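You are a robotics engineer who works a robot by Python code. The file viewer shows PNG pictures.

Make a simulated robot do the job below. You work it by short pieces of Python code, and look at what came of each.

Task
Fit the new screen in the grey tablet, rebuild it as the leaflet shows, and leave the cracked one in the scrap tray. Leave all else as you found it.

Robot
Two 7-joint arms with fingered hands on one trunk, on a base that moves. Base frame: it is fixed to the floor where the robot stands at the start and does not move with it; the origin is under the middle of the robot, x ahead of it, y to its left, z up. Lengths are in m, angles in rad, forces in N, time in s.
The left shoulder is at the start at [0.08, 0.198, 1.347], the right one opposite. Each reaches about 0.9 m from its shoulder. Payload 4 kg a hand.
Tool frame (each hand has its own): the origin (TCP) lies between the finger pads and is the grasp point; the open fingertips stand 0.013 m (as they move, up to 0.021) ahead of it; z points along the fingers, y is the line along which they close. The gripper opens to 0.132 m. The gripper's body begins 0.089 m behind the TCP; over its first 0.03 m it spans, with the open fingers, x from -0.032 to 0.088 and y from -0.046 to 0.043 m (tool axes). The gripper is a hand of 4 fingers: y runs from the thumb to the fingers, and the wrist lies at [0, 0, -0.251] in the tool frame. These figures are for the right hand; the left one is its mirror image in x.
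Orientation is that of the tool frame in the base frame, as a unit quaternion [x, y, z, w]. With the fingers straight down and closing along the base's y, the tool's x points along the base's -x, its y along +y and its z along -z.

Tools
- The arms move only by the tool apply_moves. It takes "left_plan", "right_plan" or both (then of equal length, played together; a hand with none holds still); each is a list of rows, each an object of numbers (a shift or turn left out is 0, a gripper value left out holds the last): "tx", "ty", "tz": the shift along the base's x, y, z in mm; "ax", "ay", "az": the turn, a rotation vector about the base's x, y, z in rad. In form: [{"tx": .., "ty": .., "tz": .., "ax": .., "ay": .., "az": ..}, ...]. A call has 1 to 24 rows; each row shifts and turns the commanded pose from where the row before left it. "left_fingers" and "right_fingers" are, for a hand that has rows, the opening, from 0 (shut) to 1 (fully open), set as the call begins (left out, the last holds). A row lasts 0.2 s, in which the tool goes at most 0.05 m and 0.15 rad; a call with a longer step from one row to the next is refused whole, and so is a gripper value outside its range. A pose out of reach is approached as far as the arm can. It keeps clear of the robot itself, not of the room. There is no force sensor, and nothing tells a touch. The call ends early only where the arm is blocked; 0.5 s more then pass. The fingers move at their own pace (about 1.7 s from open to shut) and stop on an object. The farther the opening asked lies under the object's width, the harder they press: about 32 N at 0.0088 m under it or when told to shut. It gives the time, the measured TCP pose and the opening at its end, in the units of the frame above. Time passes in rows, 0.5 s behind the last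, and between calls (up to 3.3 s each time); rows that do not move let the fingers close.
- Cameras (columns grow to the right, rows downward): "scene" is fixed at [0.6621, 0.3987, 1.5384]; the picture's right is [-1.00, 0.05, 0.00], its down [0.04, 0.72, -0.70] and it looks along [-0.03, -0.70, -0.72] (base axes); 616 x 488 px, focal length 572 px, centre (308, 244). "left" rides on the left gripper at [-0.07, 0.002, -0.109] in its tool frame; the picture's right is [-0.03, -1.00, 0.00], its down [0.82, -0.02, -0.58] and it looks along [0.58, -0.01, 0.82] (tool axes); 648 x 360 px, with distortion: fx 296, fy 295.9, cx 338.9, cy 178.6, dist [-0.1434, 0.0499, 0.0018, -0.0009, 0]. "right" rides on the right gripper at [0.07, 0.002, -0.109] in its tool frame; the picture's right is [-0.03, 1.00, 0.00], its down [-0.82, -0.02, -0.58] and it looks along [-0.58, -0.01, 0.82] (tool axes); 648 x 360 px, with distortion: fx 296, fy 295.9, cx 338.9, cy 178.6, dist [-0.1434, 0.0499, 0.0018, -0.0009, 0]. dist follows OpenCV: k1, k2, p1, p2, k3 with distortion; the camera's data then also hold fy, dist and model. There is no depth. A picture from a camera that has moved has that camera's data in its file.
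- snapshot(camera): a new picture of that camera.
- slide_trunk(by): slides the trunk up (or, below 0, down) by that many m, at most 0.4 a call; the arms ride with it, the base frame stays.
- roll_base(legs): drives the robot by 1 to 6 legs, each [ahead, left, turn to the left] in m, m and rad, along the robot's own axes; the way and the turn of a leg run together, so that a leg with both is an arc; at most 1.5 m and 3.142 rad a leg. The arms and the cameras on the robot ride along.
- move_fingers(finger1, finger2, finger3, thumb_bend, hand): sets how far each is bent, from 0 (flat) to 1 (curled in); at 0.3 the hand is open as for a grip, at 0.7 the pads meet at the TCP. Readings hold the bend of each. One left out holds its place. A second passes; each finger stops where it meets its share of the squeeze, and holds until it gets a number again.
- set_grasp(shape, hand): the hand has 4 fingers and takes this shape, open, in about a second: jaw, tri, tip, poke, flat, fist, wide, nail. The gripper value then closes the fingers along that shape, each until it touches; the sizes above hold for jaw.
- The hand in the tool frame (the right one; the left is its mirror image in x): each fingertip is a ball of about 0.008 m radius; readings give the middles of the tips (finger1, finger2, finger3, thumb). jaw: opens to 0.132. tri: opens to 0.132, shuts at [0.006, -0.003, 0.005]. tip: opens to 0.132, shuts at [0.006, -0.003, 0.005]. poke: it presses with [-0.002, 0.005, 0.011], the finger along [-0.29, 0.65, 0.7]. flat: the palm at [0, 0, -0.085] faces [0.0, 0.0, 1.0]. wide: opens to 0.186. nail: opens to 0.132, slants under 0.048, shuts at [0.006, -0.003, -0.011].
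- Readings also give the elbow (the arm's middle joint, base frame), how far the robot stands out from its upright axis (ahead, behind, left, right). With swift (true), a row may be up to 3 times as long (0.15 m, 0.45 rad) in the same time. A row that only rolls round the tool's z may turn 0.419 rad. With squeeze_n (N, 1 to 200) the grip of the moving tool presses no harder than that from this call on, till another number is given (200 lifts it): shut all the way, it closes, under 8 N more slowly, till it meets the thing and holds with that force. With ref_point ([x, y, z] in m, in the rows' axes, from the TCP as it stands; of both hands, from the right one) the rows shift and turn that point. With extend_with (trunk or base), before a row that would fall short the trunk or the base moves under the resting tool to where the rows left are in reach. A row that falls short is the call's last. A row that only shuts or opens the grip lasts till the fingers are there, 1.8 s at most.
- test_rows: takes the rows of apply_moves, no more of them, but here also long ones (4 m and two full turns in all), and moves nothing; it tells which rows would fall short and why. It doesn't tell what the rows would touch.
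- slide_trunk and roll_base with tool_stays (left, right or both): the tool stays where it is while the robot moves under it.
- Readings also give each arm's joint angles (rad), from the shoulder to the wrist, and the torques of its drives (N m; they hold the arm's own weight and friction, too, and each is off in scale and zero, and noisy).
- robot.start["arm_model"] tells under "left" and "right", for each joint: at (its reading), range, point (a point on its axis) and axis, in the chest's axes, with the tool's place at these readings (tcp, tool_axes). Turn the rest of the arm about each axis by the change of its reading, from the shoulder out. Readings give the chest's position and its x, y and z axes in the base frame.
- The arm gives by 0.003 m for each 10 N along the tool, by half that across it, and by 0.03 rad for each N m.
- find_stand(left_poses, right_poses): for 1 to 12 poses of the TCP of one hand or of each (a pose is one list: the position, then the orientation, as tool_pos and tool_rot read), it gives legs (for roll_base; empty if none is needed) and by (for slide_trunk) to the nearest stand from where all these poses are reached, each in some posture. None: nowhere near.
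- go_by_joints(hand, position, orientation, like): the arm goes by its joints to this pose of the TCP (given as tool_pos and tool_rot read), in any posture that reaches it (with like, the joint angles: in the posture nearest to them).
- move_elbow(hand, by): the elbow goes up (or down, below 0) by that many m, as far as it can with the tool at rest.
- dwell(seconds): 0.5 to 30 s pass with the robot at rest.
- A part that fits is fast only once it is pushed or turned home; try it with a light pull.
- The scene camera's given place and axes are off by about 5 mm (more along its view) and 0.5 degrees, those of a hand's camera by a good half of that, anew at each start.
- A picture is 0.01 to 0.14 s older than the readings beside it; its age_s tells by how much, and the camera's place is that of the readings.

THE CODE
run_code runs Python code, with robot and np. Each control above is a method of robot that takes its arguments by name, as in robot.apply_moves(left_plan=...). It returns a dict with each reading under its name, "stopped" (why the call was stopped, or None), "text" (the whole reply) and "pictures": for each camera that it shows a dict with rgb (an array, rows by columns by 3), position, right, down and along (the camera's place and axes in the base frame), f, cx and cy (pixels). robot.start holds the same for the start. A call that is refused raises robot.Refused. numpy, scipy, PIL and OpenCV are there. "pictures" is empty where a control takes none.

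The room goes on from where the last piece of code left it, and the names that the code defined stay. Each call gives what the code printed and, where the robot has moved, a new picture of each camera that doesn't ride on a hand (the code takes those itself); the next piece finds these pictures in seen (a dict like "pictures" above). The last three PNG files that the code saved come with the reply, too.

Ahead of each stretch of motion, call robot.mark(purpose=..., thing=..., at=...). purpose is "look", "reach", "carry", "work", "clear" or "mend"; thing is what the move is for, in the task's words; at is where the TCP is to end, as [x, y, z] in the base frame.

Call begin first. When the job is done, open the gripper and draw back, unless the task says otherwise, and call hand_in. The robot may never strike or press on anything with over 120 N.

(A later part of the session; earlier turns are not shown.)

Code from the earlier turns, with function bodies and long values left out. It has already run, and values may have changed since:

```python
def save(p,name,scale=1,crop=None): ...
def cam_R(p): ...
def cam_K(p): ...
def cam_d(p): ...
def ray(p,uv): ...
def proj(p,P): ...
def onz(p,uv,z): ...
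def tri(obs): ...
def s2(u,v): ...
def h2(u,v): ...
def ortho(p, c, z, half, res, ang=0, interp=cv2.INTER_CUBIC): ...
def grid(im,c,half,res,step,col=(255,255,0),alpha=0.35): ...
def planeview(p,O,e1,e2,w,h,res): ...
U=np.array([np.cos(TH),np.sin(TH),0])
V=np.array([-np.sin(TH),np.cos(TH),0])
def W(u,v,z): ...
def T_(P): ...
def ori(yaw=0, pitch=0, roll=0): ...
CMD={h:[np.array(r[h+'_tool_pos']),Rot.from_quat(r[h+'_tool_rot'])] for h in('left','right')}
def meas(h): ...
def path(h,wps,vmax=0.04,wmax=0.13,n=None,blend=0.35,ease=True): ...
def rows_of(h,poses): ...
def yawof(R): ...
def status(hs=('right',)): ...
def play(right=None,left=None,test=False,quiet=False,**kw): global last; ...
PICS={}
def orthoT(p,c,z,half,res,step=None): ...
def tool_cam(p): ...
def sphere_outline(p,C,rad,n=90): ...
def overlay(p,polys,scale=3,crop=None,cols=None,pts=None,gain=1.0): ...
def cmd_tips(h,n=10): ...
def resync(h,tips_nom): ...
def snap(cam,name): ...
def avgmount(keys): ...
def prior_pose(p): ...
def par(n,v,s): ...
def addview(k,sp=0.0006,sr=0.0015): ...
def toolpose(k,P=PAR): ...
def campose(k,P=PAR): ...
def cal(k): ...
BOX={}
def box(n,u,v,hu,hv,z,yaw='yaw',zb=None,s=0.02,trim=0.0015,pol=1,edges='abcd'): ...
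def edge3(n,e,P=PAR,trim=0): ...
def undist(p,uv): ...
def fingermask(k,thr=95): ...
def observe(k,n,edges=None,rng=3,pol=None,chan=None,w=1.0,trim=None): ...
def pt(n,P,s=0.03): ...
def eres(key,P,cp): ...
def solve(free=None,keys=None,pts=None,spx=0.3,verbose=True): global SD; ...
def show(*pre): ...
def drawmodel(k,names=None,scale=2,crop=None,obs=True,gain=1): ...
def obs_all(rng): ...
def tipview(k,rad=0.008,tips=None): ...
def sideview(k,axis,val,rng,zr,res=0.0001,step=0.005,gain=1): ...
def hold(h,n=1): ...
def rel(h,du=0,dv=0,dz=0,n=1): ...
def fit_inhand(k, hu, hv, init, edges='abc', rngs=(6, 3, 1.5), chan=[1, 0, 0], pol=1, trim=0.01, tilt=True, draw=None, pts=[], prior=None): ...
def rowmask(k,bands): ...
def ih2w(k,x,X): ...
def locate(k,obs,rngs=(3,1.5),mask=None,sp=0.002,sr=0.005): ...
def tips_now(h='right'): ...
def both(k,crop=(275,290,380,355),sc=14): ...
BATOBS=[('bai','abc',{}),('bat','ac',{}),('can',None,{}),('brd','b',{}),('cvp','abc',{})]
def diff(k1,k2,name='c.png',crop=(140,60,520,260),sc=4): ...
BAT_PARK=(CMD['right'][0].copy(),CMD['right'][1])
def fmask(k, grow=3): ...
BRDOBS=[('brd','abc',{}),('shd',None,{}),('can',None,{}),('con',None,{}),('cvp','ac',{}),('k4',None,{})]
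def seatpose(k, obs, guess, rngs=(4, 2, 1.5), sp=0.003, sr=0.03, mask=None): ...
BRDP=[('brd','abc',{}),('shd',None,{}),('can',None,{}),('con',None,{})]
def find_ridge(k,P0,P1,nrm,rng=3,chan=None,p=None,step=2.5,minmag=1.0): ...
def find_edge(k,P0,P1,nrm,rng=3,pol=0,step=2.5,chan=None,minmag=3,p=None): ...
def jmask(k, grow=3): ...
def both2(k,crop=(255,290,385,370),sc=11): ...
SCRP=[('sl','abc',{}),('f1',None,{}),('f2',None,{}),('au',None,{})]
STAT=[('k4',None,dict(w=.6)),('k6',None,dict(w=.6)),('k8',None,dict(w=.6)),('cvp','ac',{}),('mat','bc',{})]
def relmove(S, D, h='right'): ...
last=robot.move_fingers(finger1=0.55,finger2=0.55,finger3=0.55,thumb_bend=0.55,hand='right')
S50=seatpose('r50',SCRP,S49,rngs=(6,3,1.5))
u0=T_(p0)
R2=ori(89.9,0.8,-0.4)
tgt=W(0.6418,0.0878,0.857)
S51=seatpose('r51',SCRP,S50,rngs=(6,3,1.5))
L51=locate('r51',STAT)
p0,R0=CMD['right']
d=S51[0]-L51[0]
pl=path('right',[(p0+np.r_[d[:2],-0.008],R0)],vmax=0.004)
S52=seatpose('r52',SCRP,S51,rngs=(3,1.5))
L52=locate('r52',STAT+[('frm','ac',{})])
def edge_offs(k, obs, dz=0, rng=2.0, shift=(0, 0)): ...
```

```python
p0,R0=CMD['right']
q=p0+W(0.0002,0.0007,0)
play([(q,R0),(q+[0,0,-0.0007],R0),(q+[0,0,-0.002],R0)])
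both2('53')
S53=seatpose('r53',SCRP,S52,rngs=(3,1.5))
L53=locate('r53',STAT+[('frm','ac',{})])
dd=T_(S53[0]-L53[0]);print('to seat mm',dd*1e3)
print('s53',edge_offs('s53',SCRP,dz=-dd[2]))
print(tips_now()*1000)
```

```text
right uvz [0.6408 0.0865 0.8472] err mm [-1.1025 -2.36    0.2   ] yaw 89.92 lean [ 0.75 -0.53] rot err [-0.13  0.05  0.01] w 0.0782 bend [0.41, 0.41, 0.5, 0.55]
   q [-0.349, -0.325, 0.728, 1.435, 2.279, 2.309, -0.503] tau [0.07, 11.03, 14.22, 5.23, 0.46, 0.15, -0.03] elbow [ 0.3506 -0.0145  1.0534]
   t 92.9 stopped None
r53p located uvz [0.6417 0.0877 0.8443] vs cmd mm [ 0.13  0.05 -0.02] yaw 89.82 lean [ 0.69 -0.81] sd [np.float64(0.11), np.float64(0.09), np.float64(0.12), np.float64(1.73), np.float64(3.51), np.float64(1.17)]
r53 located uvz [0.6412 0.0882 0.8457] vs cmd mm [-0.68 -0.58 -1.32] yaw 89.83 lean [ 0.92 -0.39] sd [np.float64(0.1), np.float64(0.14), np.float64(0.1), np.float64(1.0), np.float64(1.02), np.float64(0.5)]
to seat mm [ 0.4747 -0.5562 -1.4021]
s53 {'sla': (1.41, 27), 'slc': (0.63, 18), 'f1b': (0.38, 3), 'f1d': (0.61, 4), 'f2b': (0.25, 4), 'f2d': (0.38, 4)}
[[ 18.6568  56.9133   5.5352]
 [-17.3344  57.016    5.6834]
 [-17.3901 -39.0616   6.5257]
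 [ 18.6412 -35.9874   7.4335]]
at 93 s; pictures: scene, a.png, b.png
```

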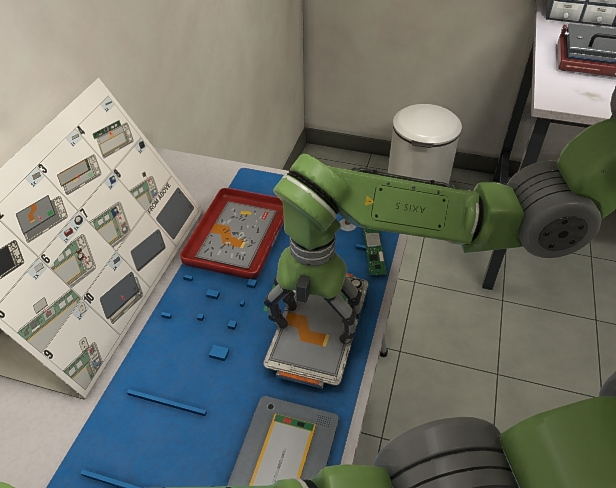

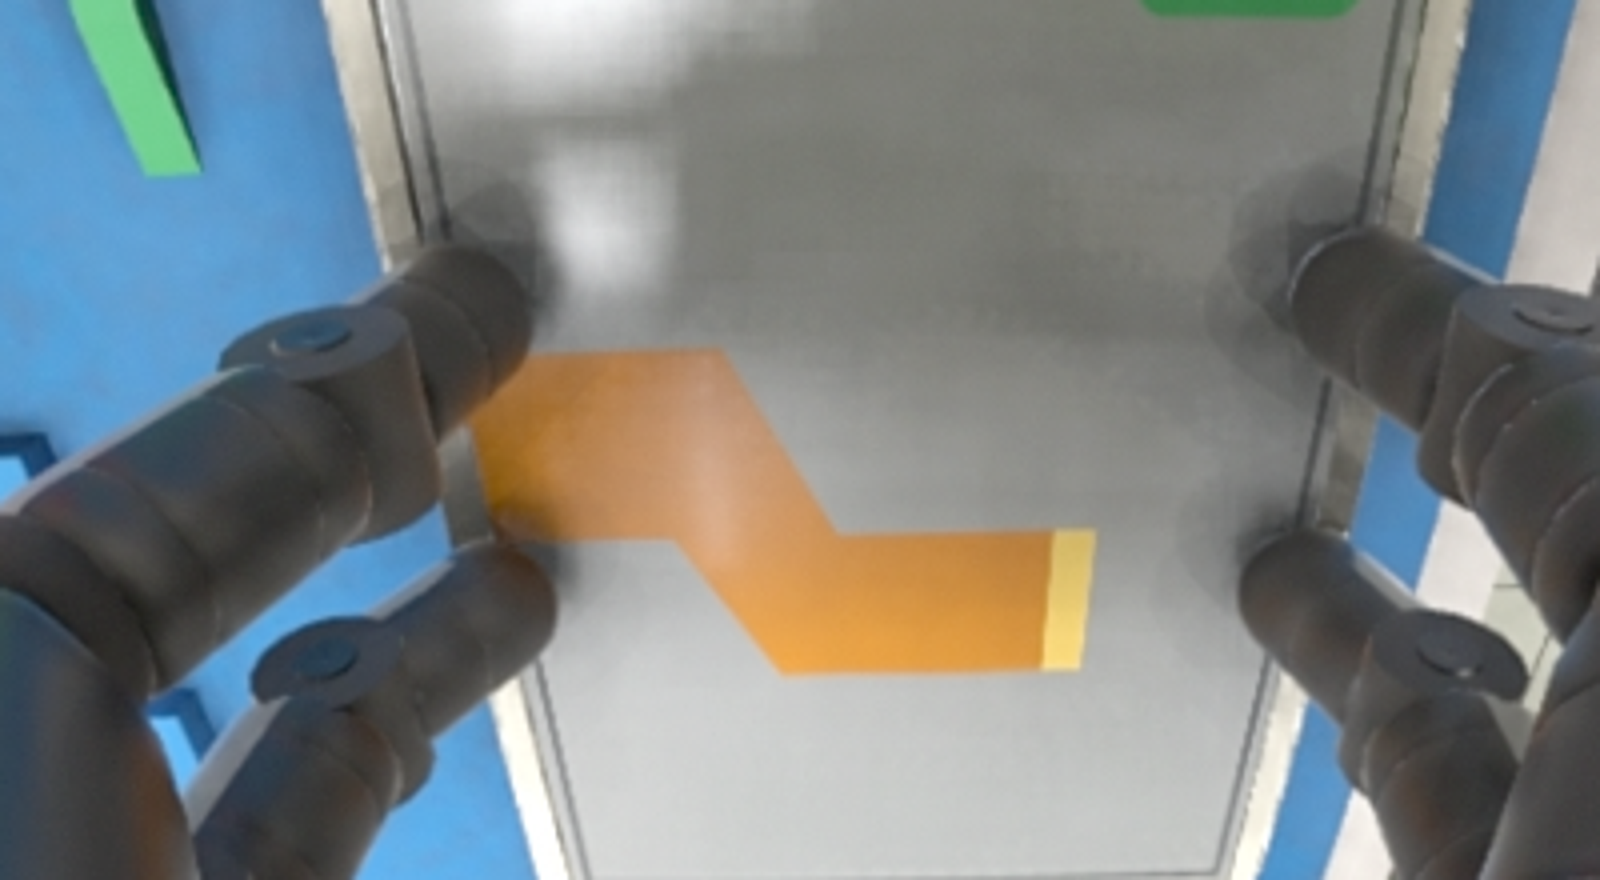

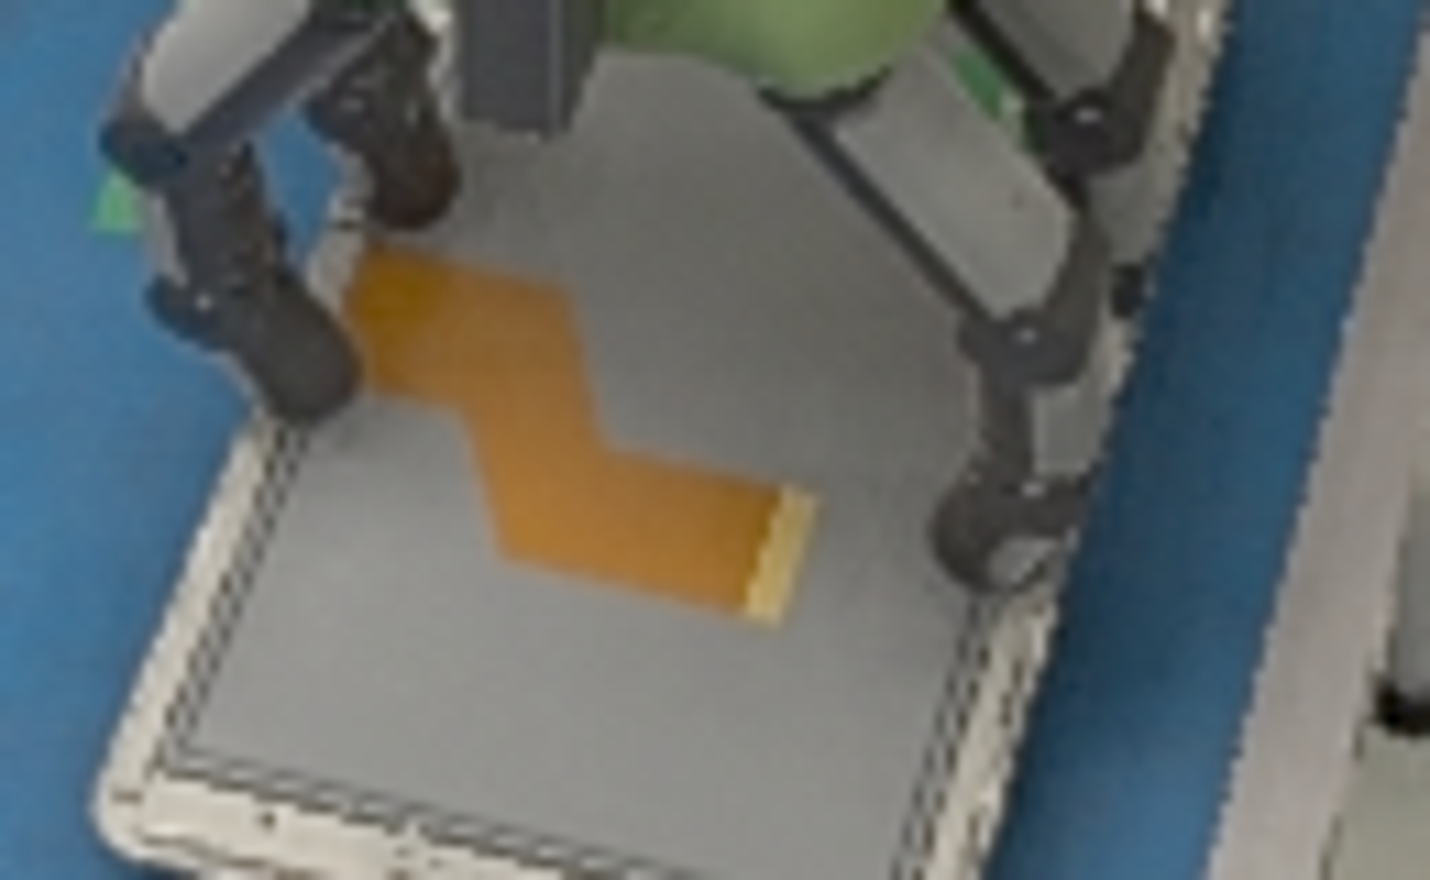

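```python
p0,R0=CMD['right']
q=p0+W(0.0005,-0.0008,0)
play([(q,R0)])
both2('54')
S54=seatpose('r54',SCRP,S52,rngs=(3,1.5))
L54=locate('r54',STAT+[('frm','ac',{})])
dd=T_(S54[0]-L54[0]);print('to seat mm',dd*1e3)
print('s54',edge_offs('s54',SCRP,dz=-dd[2]))
print(tips_now()*1000)
```

```text
right uvz [0.6401 0.087  0.8474] err mm [-2.3378 -0.969   0.4   ] yaw 89.92 lean [ 0.65 -0.46] rot err [-0.07  0.15  0.01] w 0.0782 bend [0.41, 0.41, 0.5, 0.55]
   q [-0.347, -0.325, 0.726, 1.435, 2.283, 2.307, -0.504] tau [-0.03, 11.67, 14.48, 5.16, -0.05, -0.07, 0.11] elbow [ 0.3506 -0.0145  1.0534]
   t 93.3 stopped None
r54p located uvz [0.6417 0.0876 0.8443] vs cmd mm [ 0.12 -0.   -0.  ] yaw 89.81 lean [ 0.77 -0.68] sd [np.float64(0.11), np.float64(0.09), np.float64(0.12), np.float64(1.71), np.float64(3.43), np.float64(1.16)]
r54 located uvz [0.6422 0.0877 0.8456] vs cmd mm [-0.27 -0.31 -1.44] yaw 89.93 lean [ 0.39 -0.59] sd [np.float64(0.12), np.float64(0.13), np.float64(0.09), np.float64(1.01), np.float64(1.29), np.float64(0.52)]
to seat mm [-0.4462 -0.0802 -1.2612]
s54 {'sla': (0.83, 26), 'slb': (3.16, 21), 'slc': (0.25, 22), 'f1b': (-0.11, 3), 'f1d': (0.47, 4), 'f2b': (-0.01, 4), 'f2d': (0.17, 4)}
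[[ 18.5466  56.9615   5.5337]
 [-17.4446  57.0642   5.6819]
 [-17.2785 -38.9851   6.5254]
 [ 18.6867 -36.0996   7.4354]]
at 93 s; pictures: scene, a.png, b.png
```

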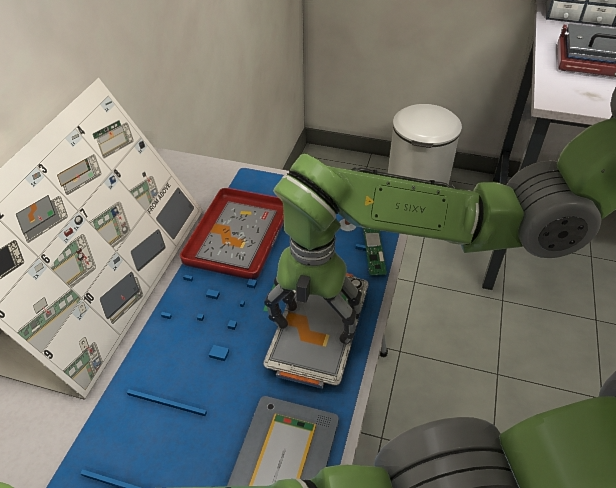

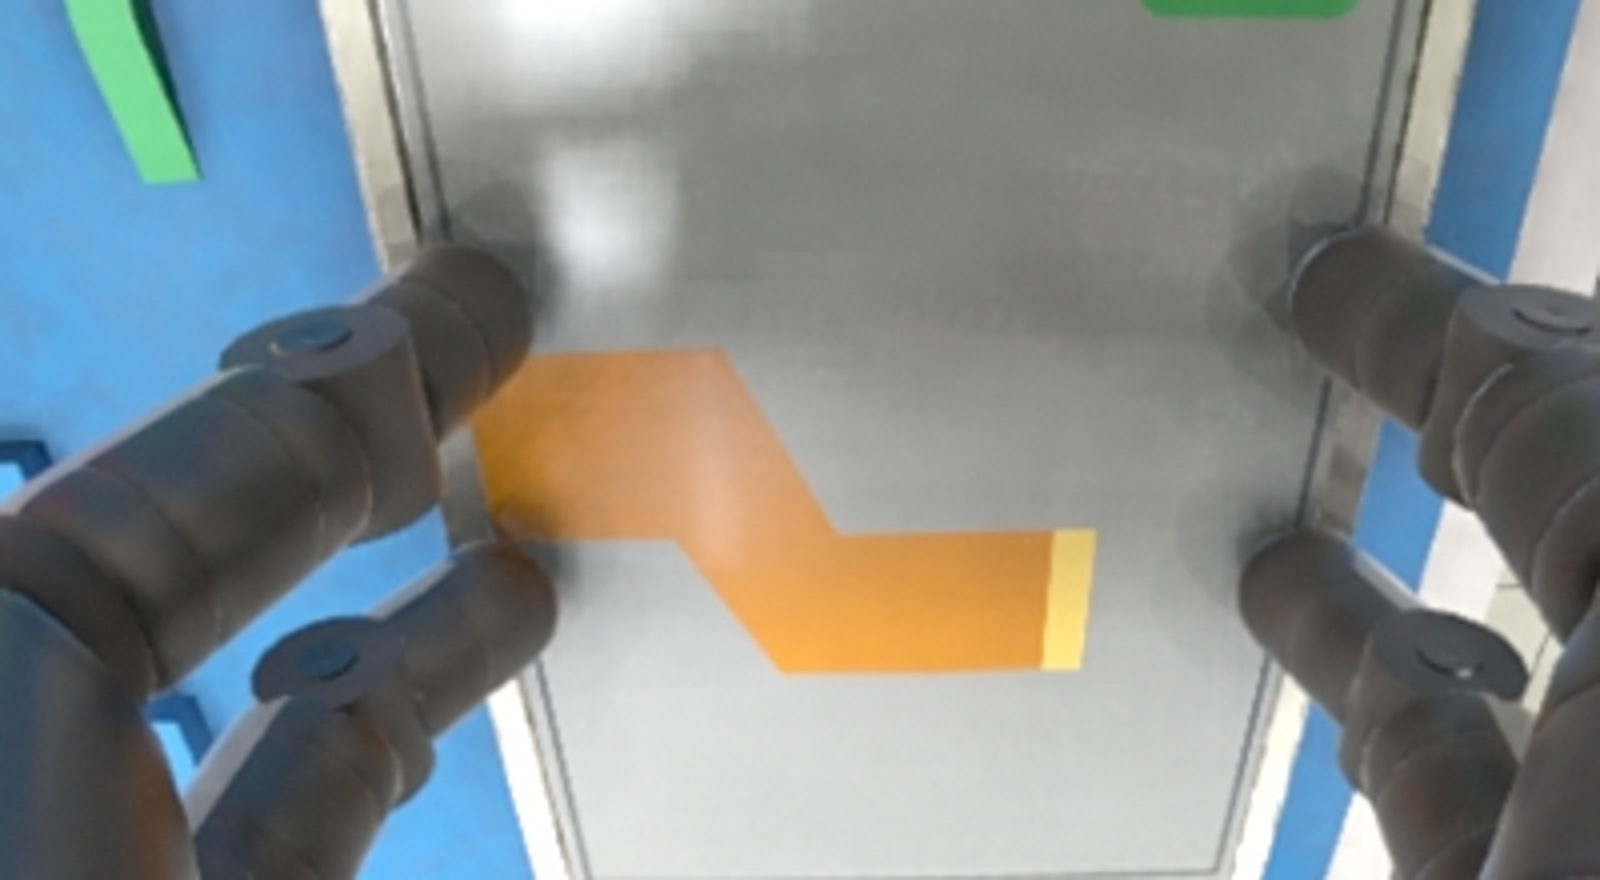

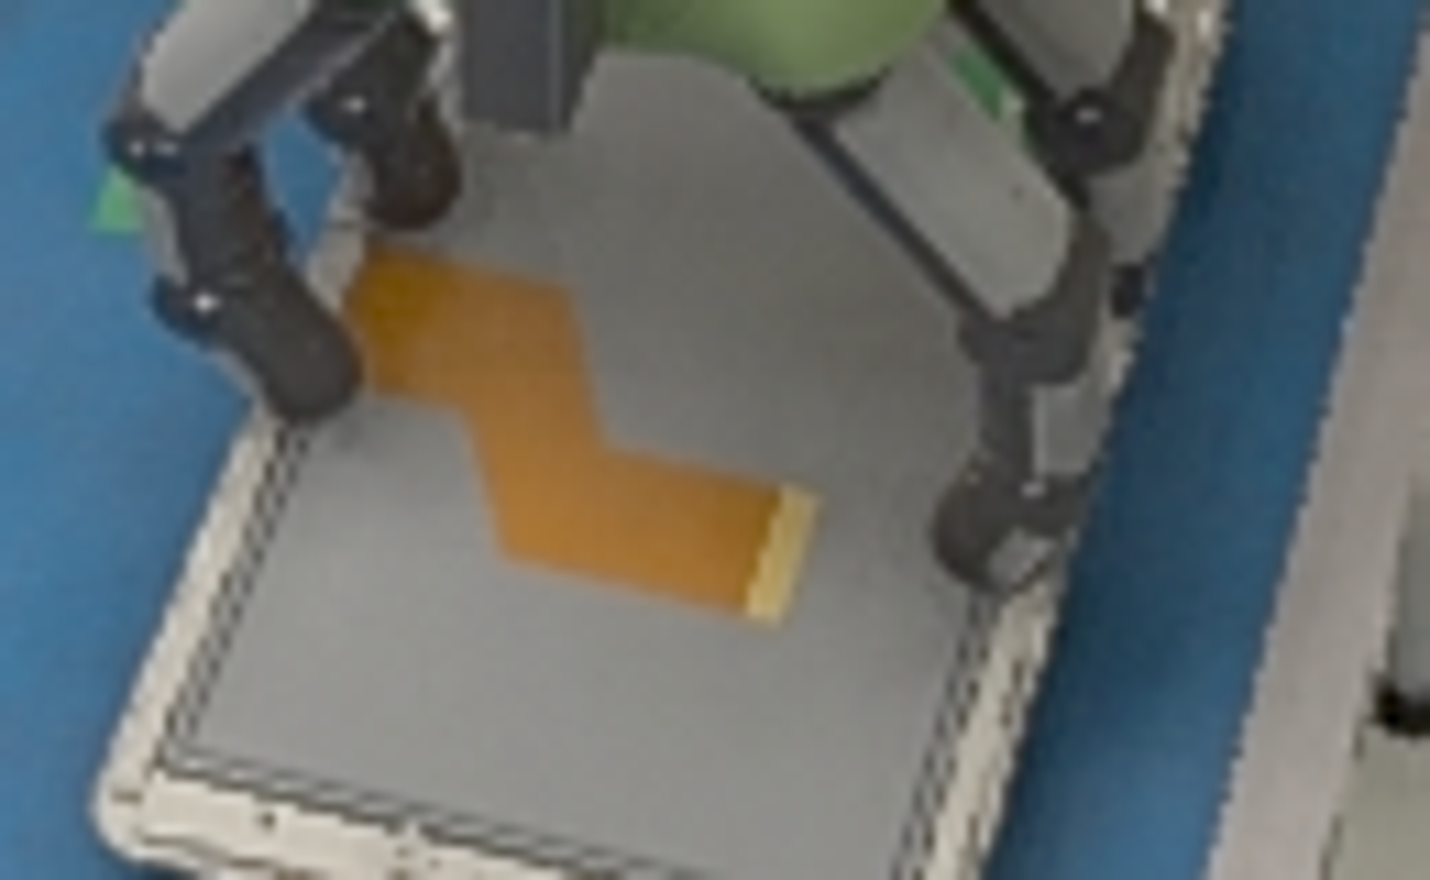

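```python
play(rel('right',0,0,-0.002,2))
both2('55')
S55=seatpose('r55',SCRP,S52,rngs=(3,1.5))
L55=locate('r55',STAT+[('frm','ac',{})])
dd=T_(S55[0]-L55[0]);print('to seat mm',dd*1e3)
print('s55',edge_offs('s55',SCRP,dz=-dd[2]))
print(tips_now()*1000)
```

```text
right uvz [0.6408 0.087  0.8447] err mm [-1.5781 -1.0221 -0.3   ] yaw 89.92 lean [ 0.68 -0.62] rot err [-0.22  0.12  0.01] w 0.0782 bend [0.41, 0.41, 0.5, 0.55]
   q [-0.349, -0.323, 0.724, 1.433, 2.283, 2.304, -0.501] tau [-0.56, 11.2, 15.08, 5.63, 0.34, 0.0, 0.08] elbow [ 0.3506 -0.0145  1.0534]
   t 94.0 stopped None
r55p located uvz [0.6417 0.0876 0.8443] vs cmd mm [ 0.13 -0.02  0.04] yaw 89.81 lean [ 0.8  -0.64] sd [np.float64(0.11), np.float64(0.09), np.float64(0.12), np.float64(1.72), np.float64(3.44), np.float64(1.15)]
r55 located uvz [0.6416 0.0877 0.8441] vs cmd mm [-0.87 -0.35 -0.88] yaw 89.86 lean [ 0.9  -0.43] sd [np.float64(0.1), np.float64(0.14), np.float64(0.1), np.float64(1.0), np.float64(1.12), np.float64(0.5)]
to seat mm [ 0.1668 -0.0673  0.2132]
s55 {'sla': (1.09, 25), 'slb': (2.42, 24), 'slc': (0.09, 25), 'f1b': (-0.38, 4), 'f1d': (0.0, 4), 'f2b': (-0.26, 4), 'f2d': (-0.25, 4)}
[[ 18.5466  56.9615   5.5337]
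 [-17.4446  57.0642   5.6819]
 [-17.2785 -38.9851   6.5254]
 [ 18.6867 -36.0996   7.4354]]
at 94 s; pictures: scene, a.png, b.png
```

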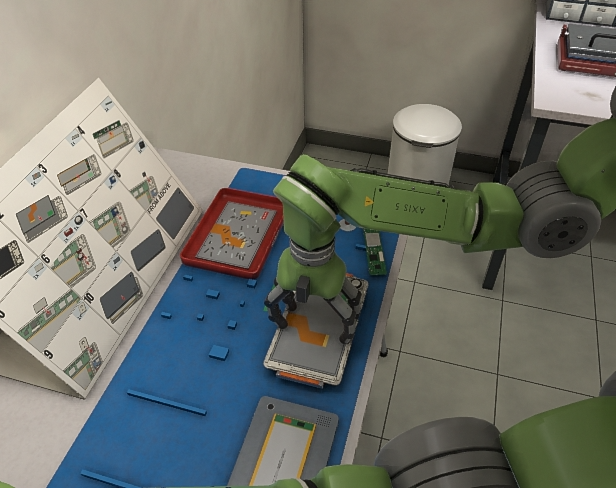

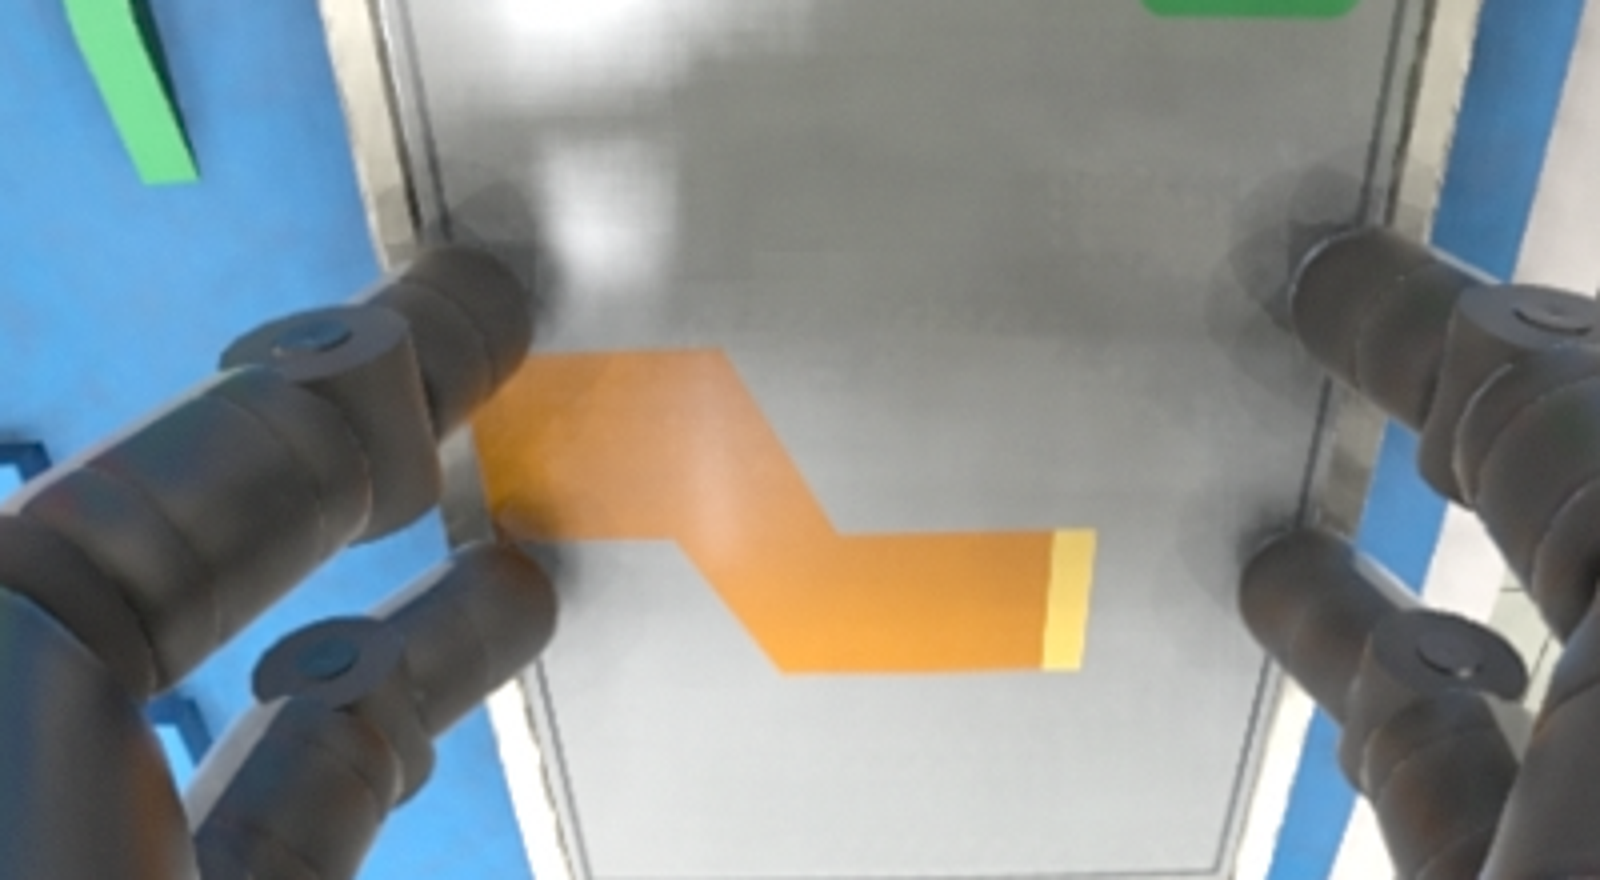

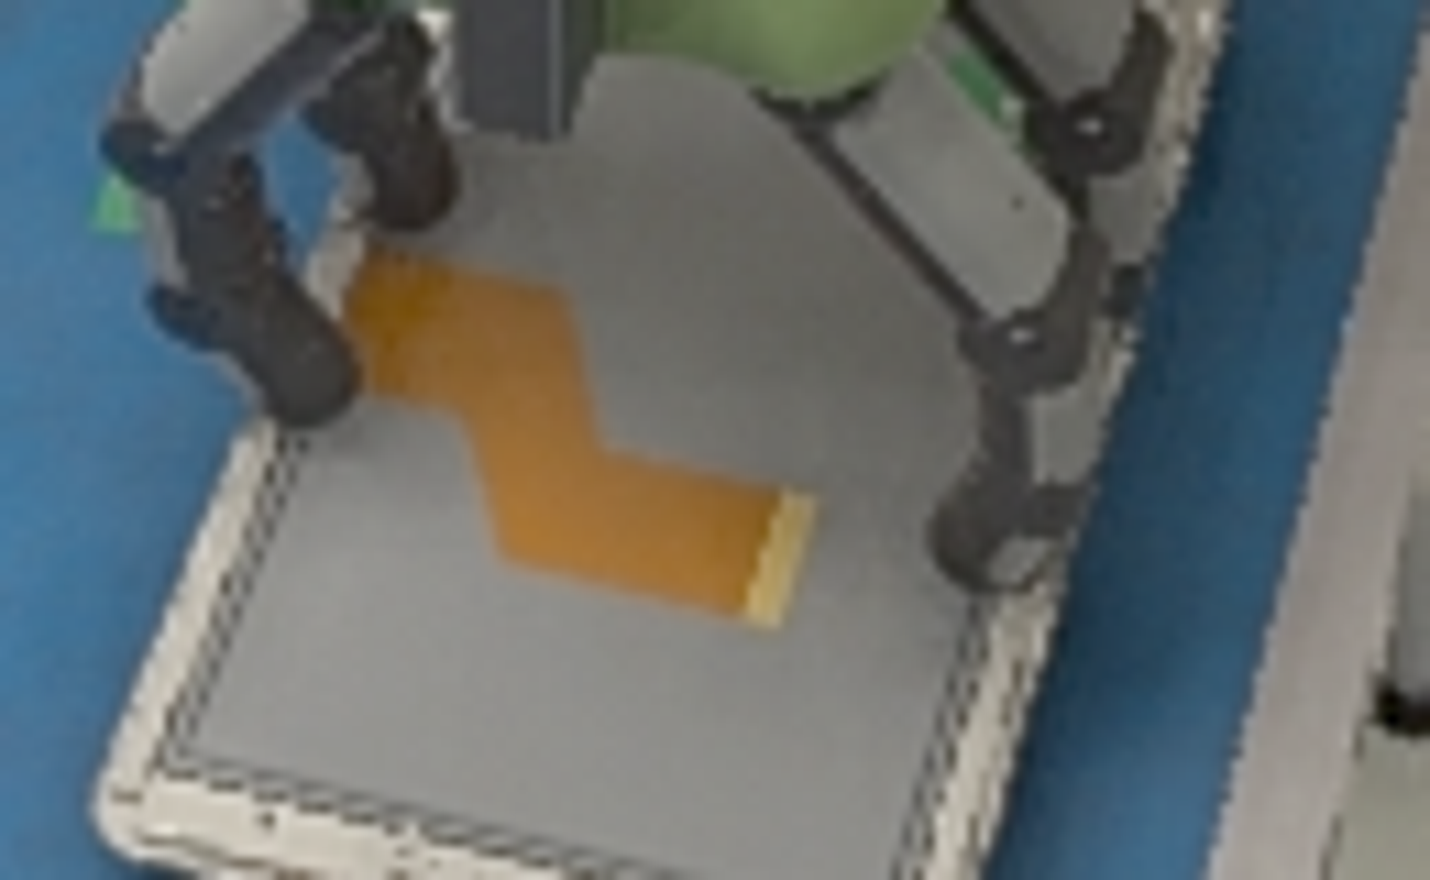

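```python
p0,R0=CMD['right'];u0=T_(p0)
R3=ori(90,0,0)
robot.mark(purpose='work',thing='new screen',at=list(W(0.6338,0.0886,0.842)))
pl=hold('right',2)+[(p0+[0,0,0.003],R0),(W(0.638,0.0883,0.8505),ori(90,0.4,-0.2)),(W(0.6338,0.0886,0.851),R3)]
play(pl,right_fingers=0.77)
both2('56')
L56=locate('r56',STAT+[('frm','ac',{})])
S56=seatpose('r56',SCRP,L56,rngs=(3,1.5))
dd=T_(S56[0]-L56[0]);print('screen to seat mm',dd*1e3)
print('s56',edge_offs('s56',SCRP))
print(tips_now()*1000)
```

```text
right uvz [0.6335 0.0876 0.8508] err mm [-0.2759 -0.9814 -0.2   ] yaw 89.98 lean [-0.16 -0.03] rot err [-0.03  0.16 -0.02] w 0.104 bend [0.39, 0.39, 0.39, 0.38]
   q [-0.347, -0.351, 0.75, 1.449, 2.271, 2.346, -0.525] tau [0.24, 11.34, 14.65, 4.83, -0.06, 0.04, -0.09] elbow [ 0.3455 -0.0145  1.0544]
   t 96.5 stopped None
r56 located uvz [0.6332 0.0886 0.8499] vs cmd mm [-0.57 -0.01 -1.08] yaw 89.87 lean [0.08 0.15] sd [np.float64(0.11), np.float64(0.15), np.float64(0.12), np.float64(1.06), np.float64(1.23), np.float64(0.52)]
r56p located uvz [0.6333 0.0886 0.8503] vs cmd mm [ 0.1  -0.03  0.35] yaw 89.82 lean [-0.02  0.04] sd [np.float64(0.13), np.float64(0.1), np.float64(0.12), np.float64(1.87), np.float64(3.62), np.float64(1.35)]
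screen to seat mm [ 0.1001 -0.0276  0.3521]
s56 {'sla': (0.89, 27), 'slb': (2.59, 24), 'slc': (-1.03, 26), 'f1b': (-0.01, 4), 'f1d': (0.05, 4), 'f2b': (-0.04, 4), 'f2d': (-0.04, 4)}
[[ 18.6982  59.9699   5.6   ]
 [-17.4674  61.022    5.7   ]
 [-17.4125 -58.0174   5.4   ]
 [ 18.6554 -56.9178   5.4   ]]
at 97 s; pictures: scene, a.png, b.png
```

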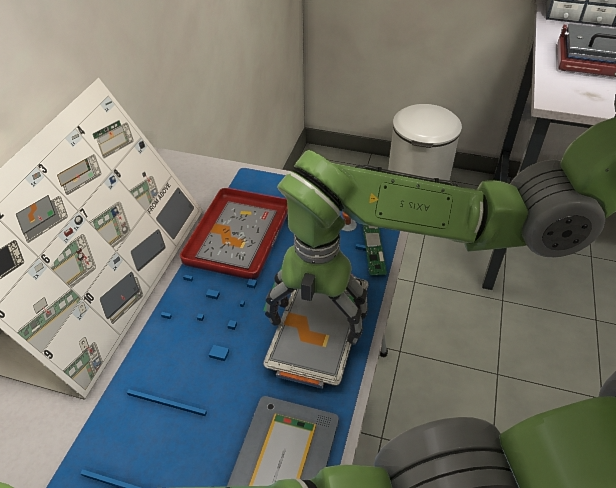

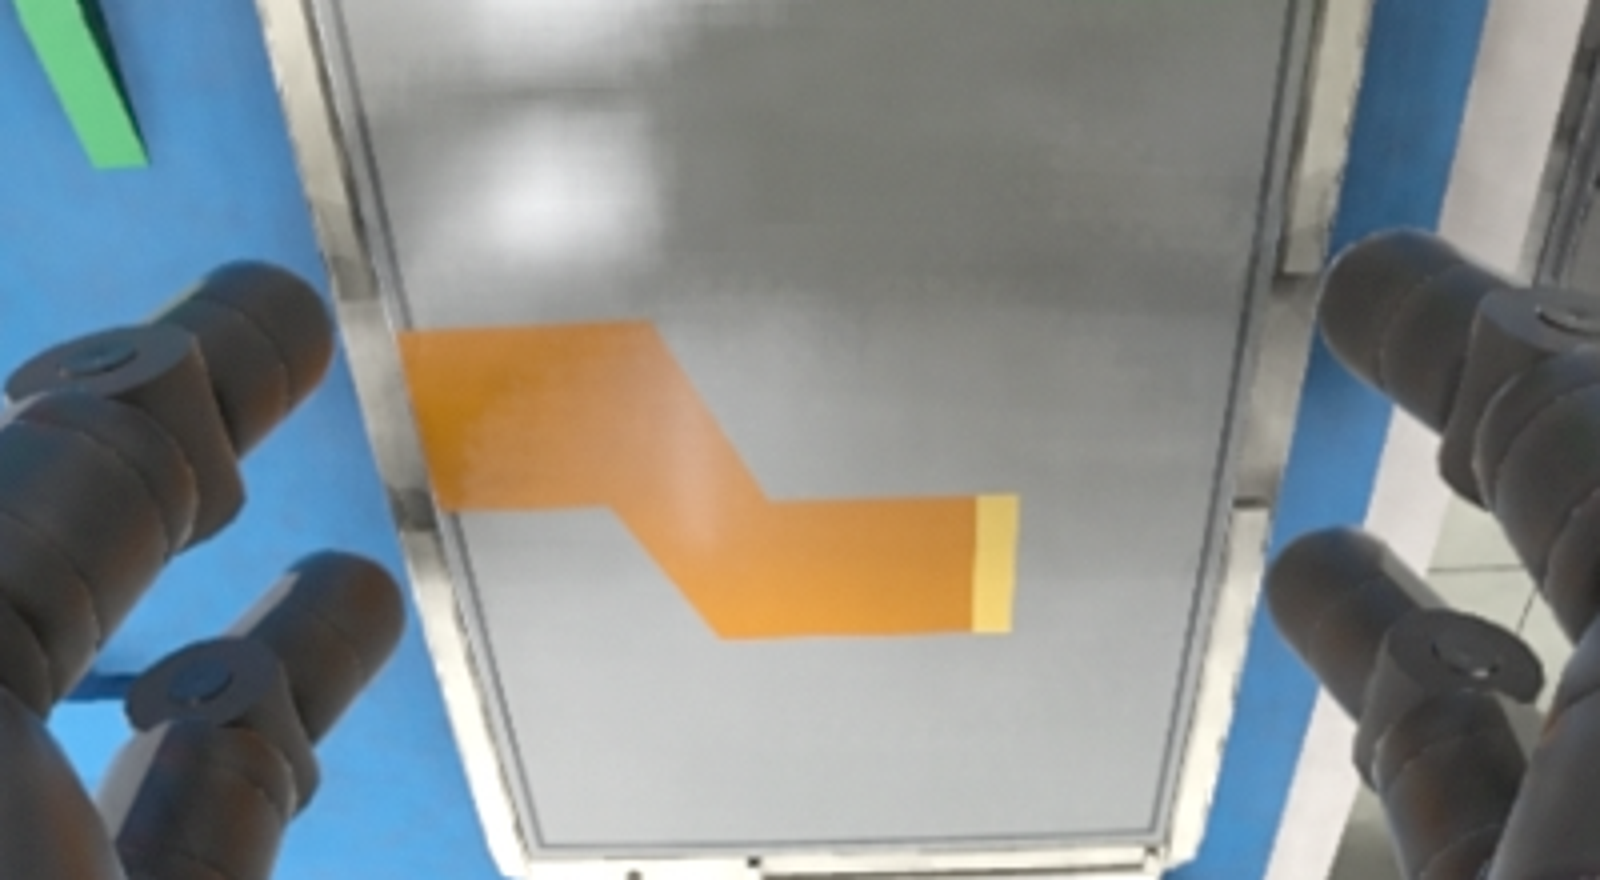

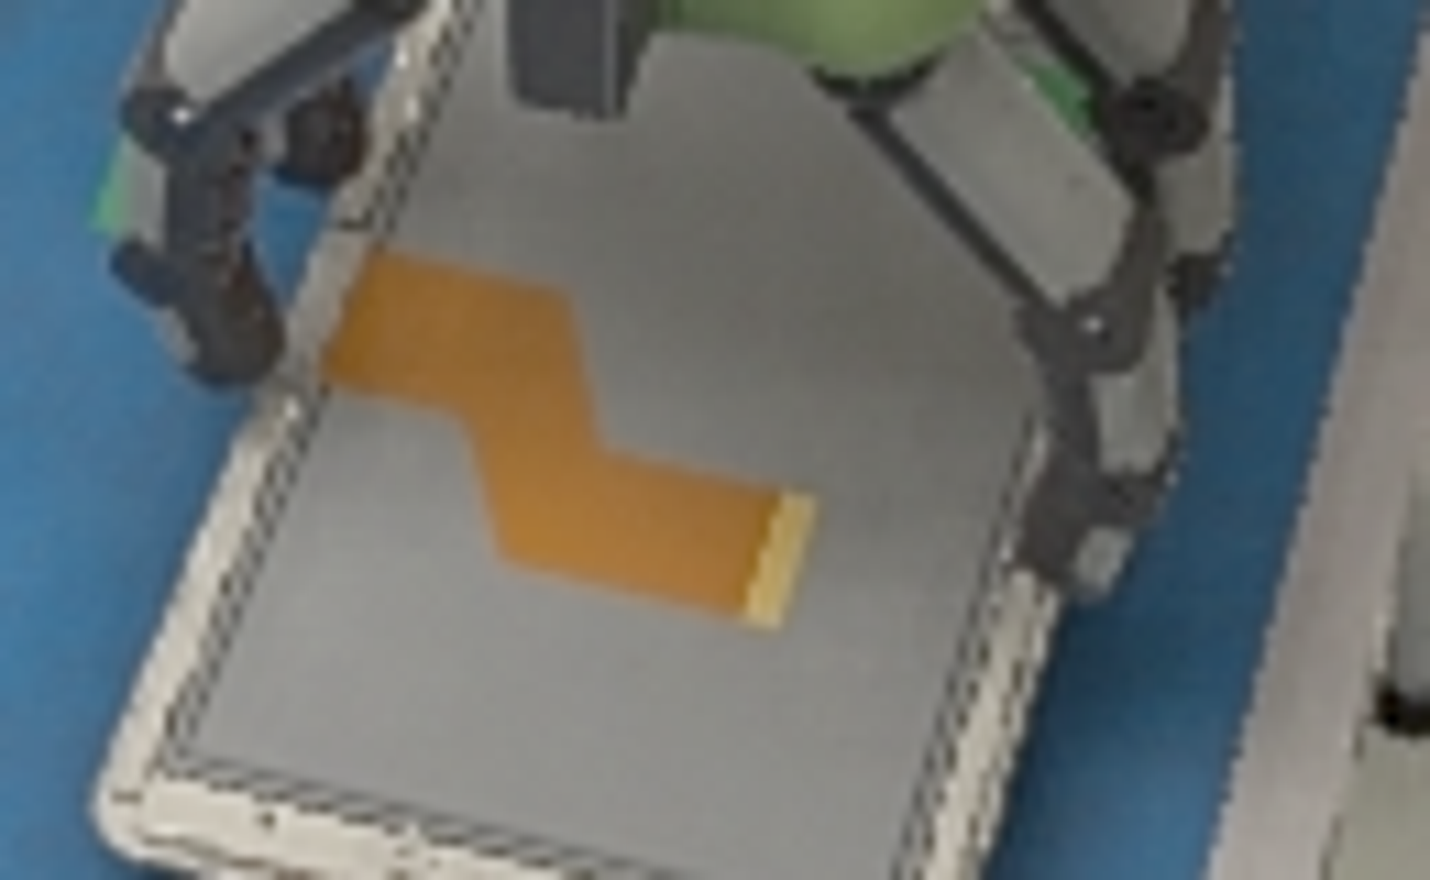

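```python
p0,R0=CMD['right']
tau0=np.array(last['right_joint torques'])
pl=hold('right',1)+[(np.r_[p0[:2],z],R0) for z in (0.849,0.845,0.842,0.840,0.838)]
play(pl,right_fingers=0.55)
both2('57')
L57=locate('r57',STAT+[('frm','ac',{})],sp=0.004)
S57=seatpose('r57',SCRP,L57,rngs=(3,1.5))
dd=T_(S57[0]-L57[0]);print('screen to seat mm',dd*1e3)
print(tips_now()*1000, np.array(last['right_joint torques'])-tau0)
```

```text
right uvz [0.6353 0.0884 0.8458] err mm [ 1.4526 -0.1677  7.8   ] yaw 89.92 lean [-0.12  0.23] rot err [ 0.23  0.12 -0.08] w 0.0721 bend [0.48, 0.48, 0.49, 0.48]
   q [-0.344, -0.332, 0.724, 1.44, 2.293, 2.316, -0.511] tau [-0.61, 2.85, 6.07, 1.26, 0.55, -0.14, 0.07] elbow [ 0.3473 -0.0146  1.0536]
   t 99.0 stopped None
r57 located uvz [0.6351 0.0893 0.8435] vs cmd mm [1.29 0.72 5.49] yaw 89.84 lean [-0.56  0.49] sd [np.float64(0.19), np.float64(0.27), np.float64(0.17), np.float64(1.57), np.float64(2.31), np.float64(0.73)]
r57p located uvz [0.6348 0.0886 0.8446] vs cmd mm [-0.25 -0.76  1.11] yaw 89.92 lean [0.14 0.24] sd [np.float64(0.11), np.float64(0.09), np.float64(0.11), np.float64(1.7), np.float64(3.63), np.float64(1.21)]
screen to seat mm [-0.2544 -0.7555  1.1147]
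[[ 18.6069  46.0242   5.6   ]
 [-17.3826  46.062    5.7   ]
 [-17.4518 -42.0144   5.6   ]
 [ 18.525  -43.0008   5.4   ]] [-0.85 -8.49 -8.58 -3.57  0.61 -0.18  0.16]
at 99 s; pictures: scene, a.png, b.png
```

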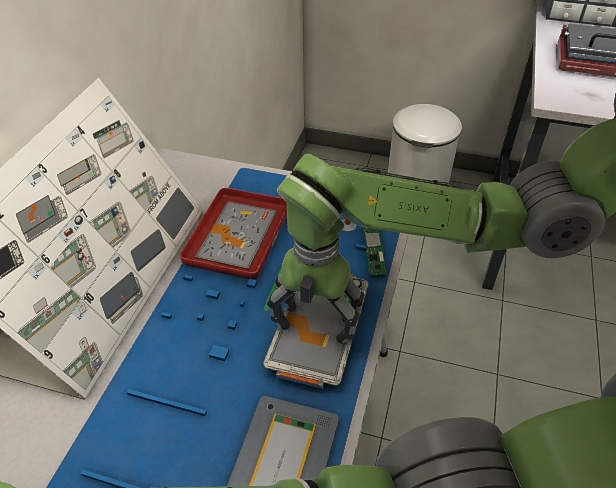

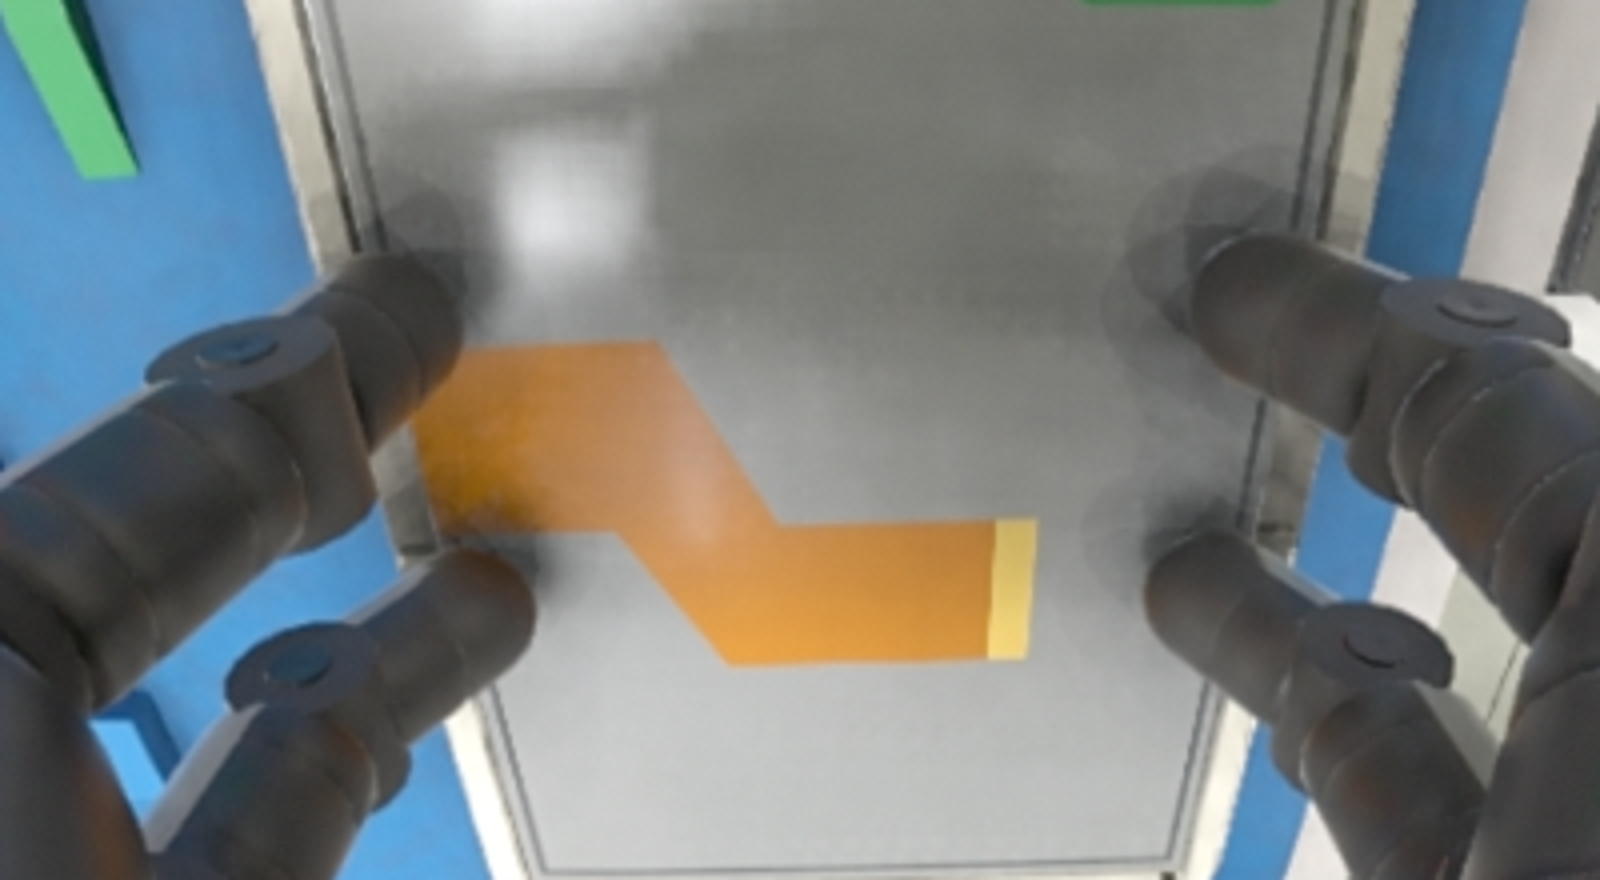

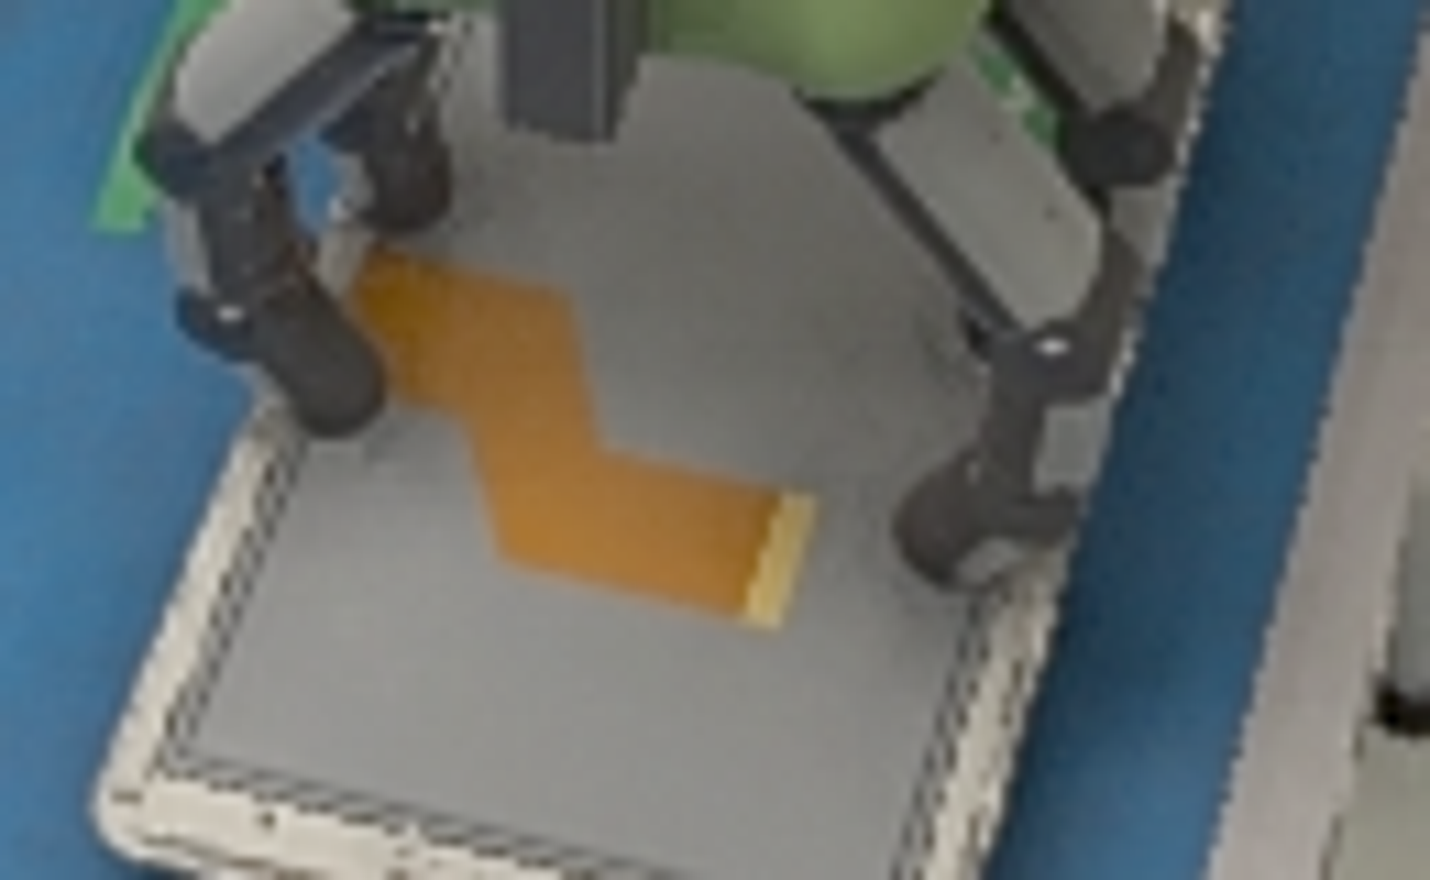

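```python
print(BATOBS); print(BRDOBS); print(BRDP); print(T_(BAT_PARK[0]),yawof(BAT_PARK[1]))
p0,R0=CMD['right'];u0=T_(p0)
Rb=BAT_PARK[1]
robot.mark(purpose='reach',thing='battery',at=list(W(0.6208,0.319,0.818)))
pl=[(np.r_[p0[:2],0.847],R0)]
CMD_save=CMD['right'];CMD['right']=[pl[0][0],R0]
pl+=path('right',[(W(0.633,0.11,0.868),R0),(W(0.6208,0.30,0.862),Rb),(W(0.6208,0.319,0.835),Rb)],vmax=0.04)
CMD['right']=CMD_save
play(pl,right_fingers=0.46)
p=snap('right','r58');addview('r58');fmask('r58');snap('scene','s58')
save(overlay(p,[],2,gain=1.1),'a.png')
save(overlay(PICS['s58'],[],9,(250,255,385,395),gain=1.3),'b.png')
print('s58',edge_offs('s58',SCRP))
print(tips_now()*1000)
```

```text
[('bai', 'abc', {}), ('bat', 'ac', {}), ('can', None, {}), ('brd', 'b', {}), ('cvp', 'abc', {})]
[('brd', 'abc', {}), ('shd', None, {}), ('can', None, {}), ('con', None, {}), ('cvp', 'ac', {}), ('k4', None, {})]
[('brd', 'abc', {}), ('shd', None, {}), ('can', None, {}), ('con', None, {})]
[0.6208 0.318  0.8161] 90.2
right uvz [0.6188 0.3177 0.8353] err mm [-2.0492 -1.3443  0.3   ] yaw 89.82 lean [-0.29 -0.21] rot err [-0.21  0.29 -0.38] w 0.0599 bend [0.53, 0.53, 0.53, 0.4]
   q [-0.841, 0.183, 0.443, 1.108, 2.389, 2.159, 0.089] tau [0.19, 18.84, 16.62, 5.27, 0.07, -0.05, 0.01] elbow [0.4137 0.09   1.0718]
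   t 101.3 stopped None
s58 {'sla': (2.04, 13), 'slb': (1.35, 24), 'slc': (0.8, 8)}
[[ 18.5884  38.9474  -1.6   ]
 [-17.4009  38.8596  -1.4   ]
 [-17.517  -37.0376  -1.6   ]
 [ 18.4398 -37.0443  -1.6   ]]
at 101 s; pictures: scene, a.png, b.png
```

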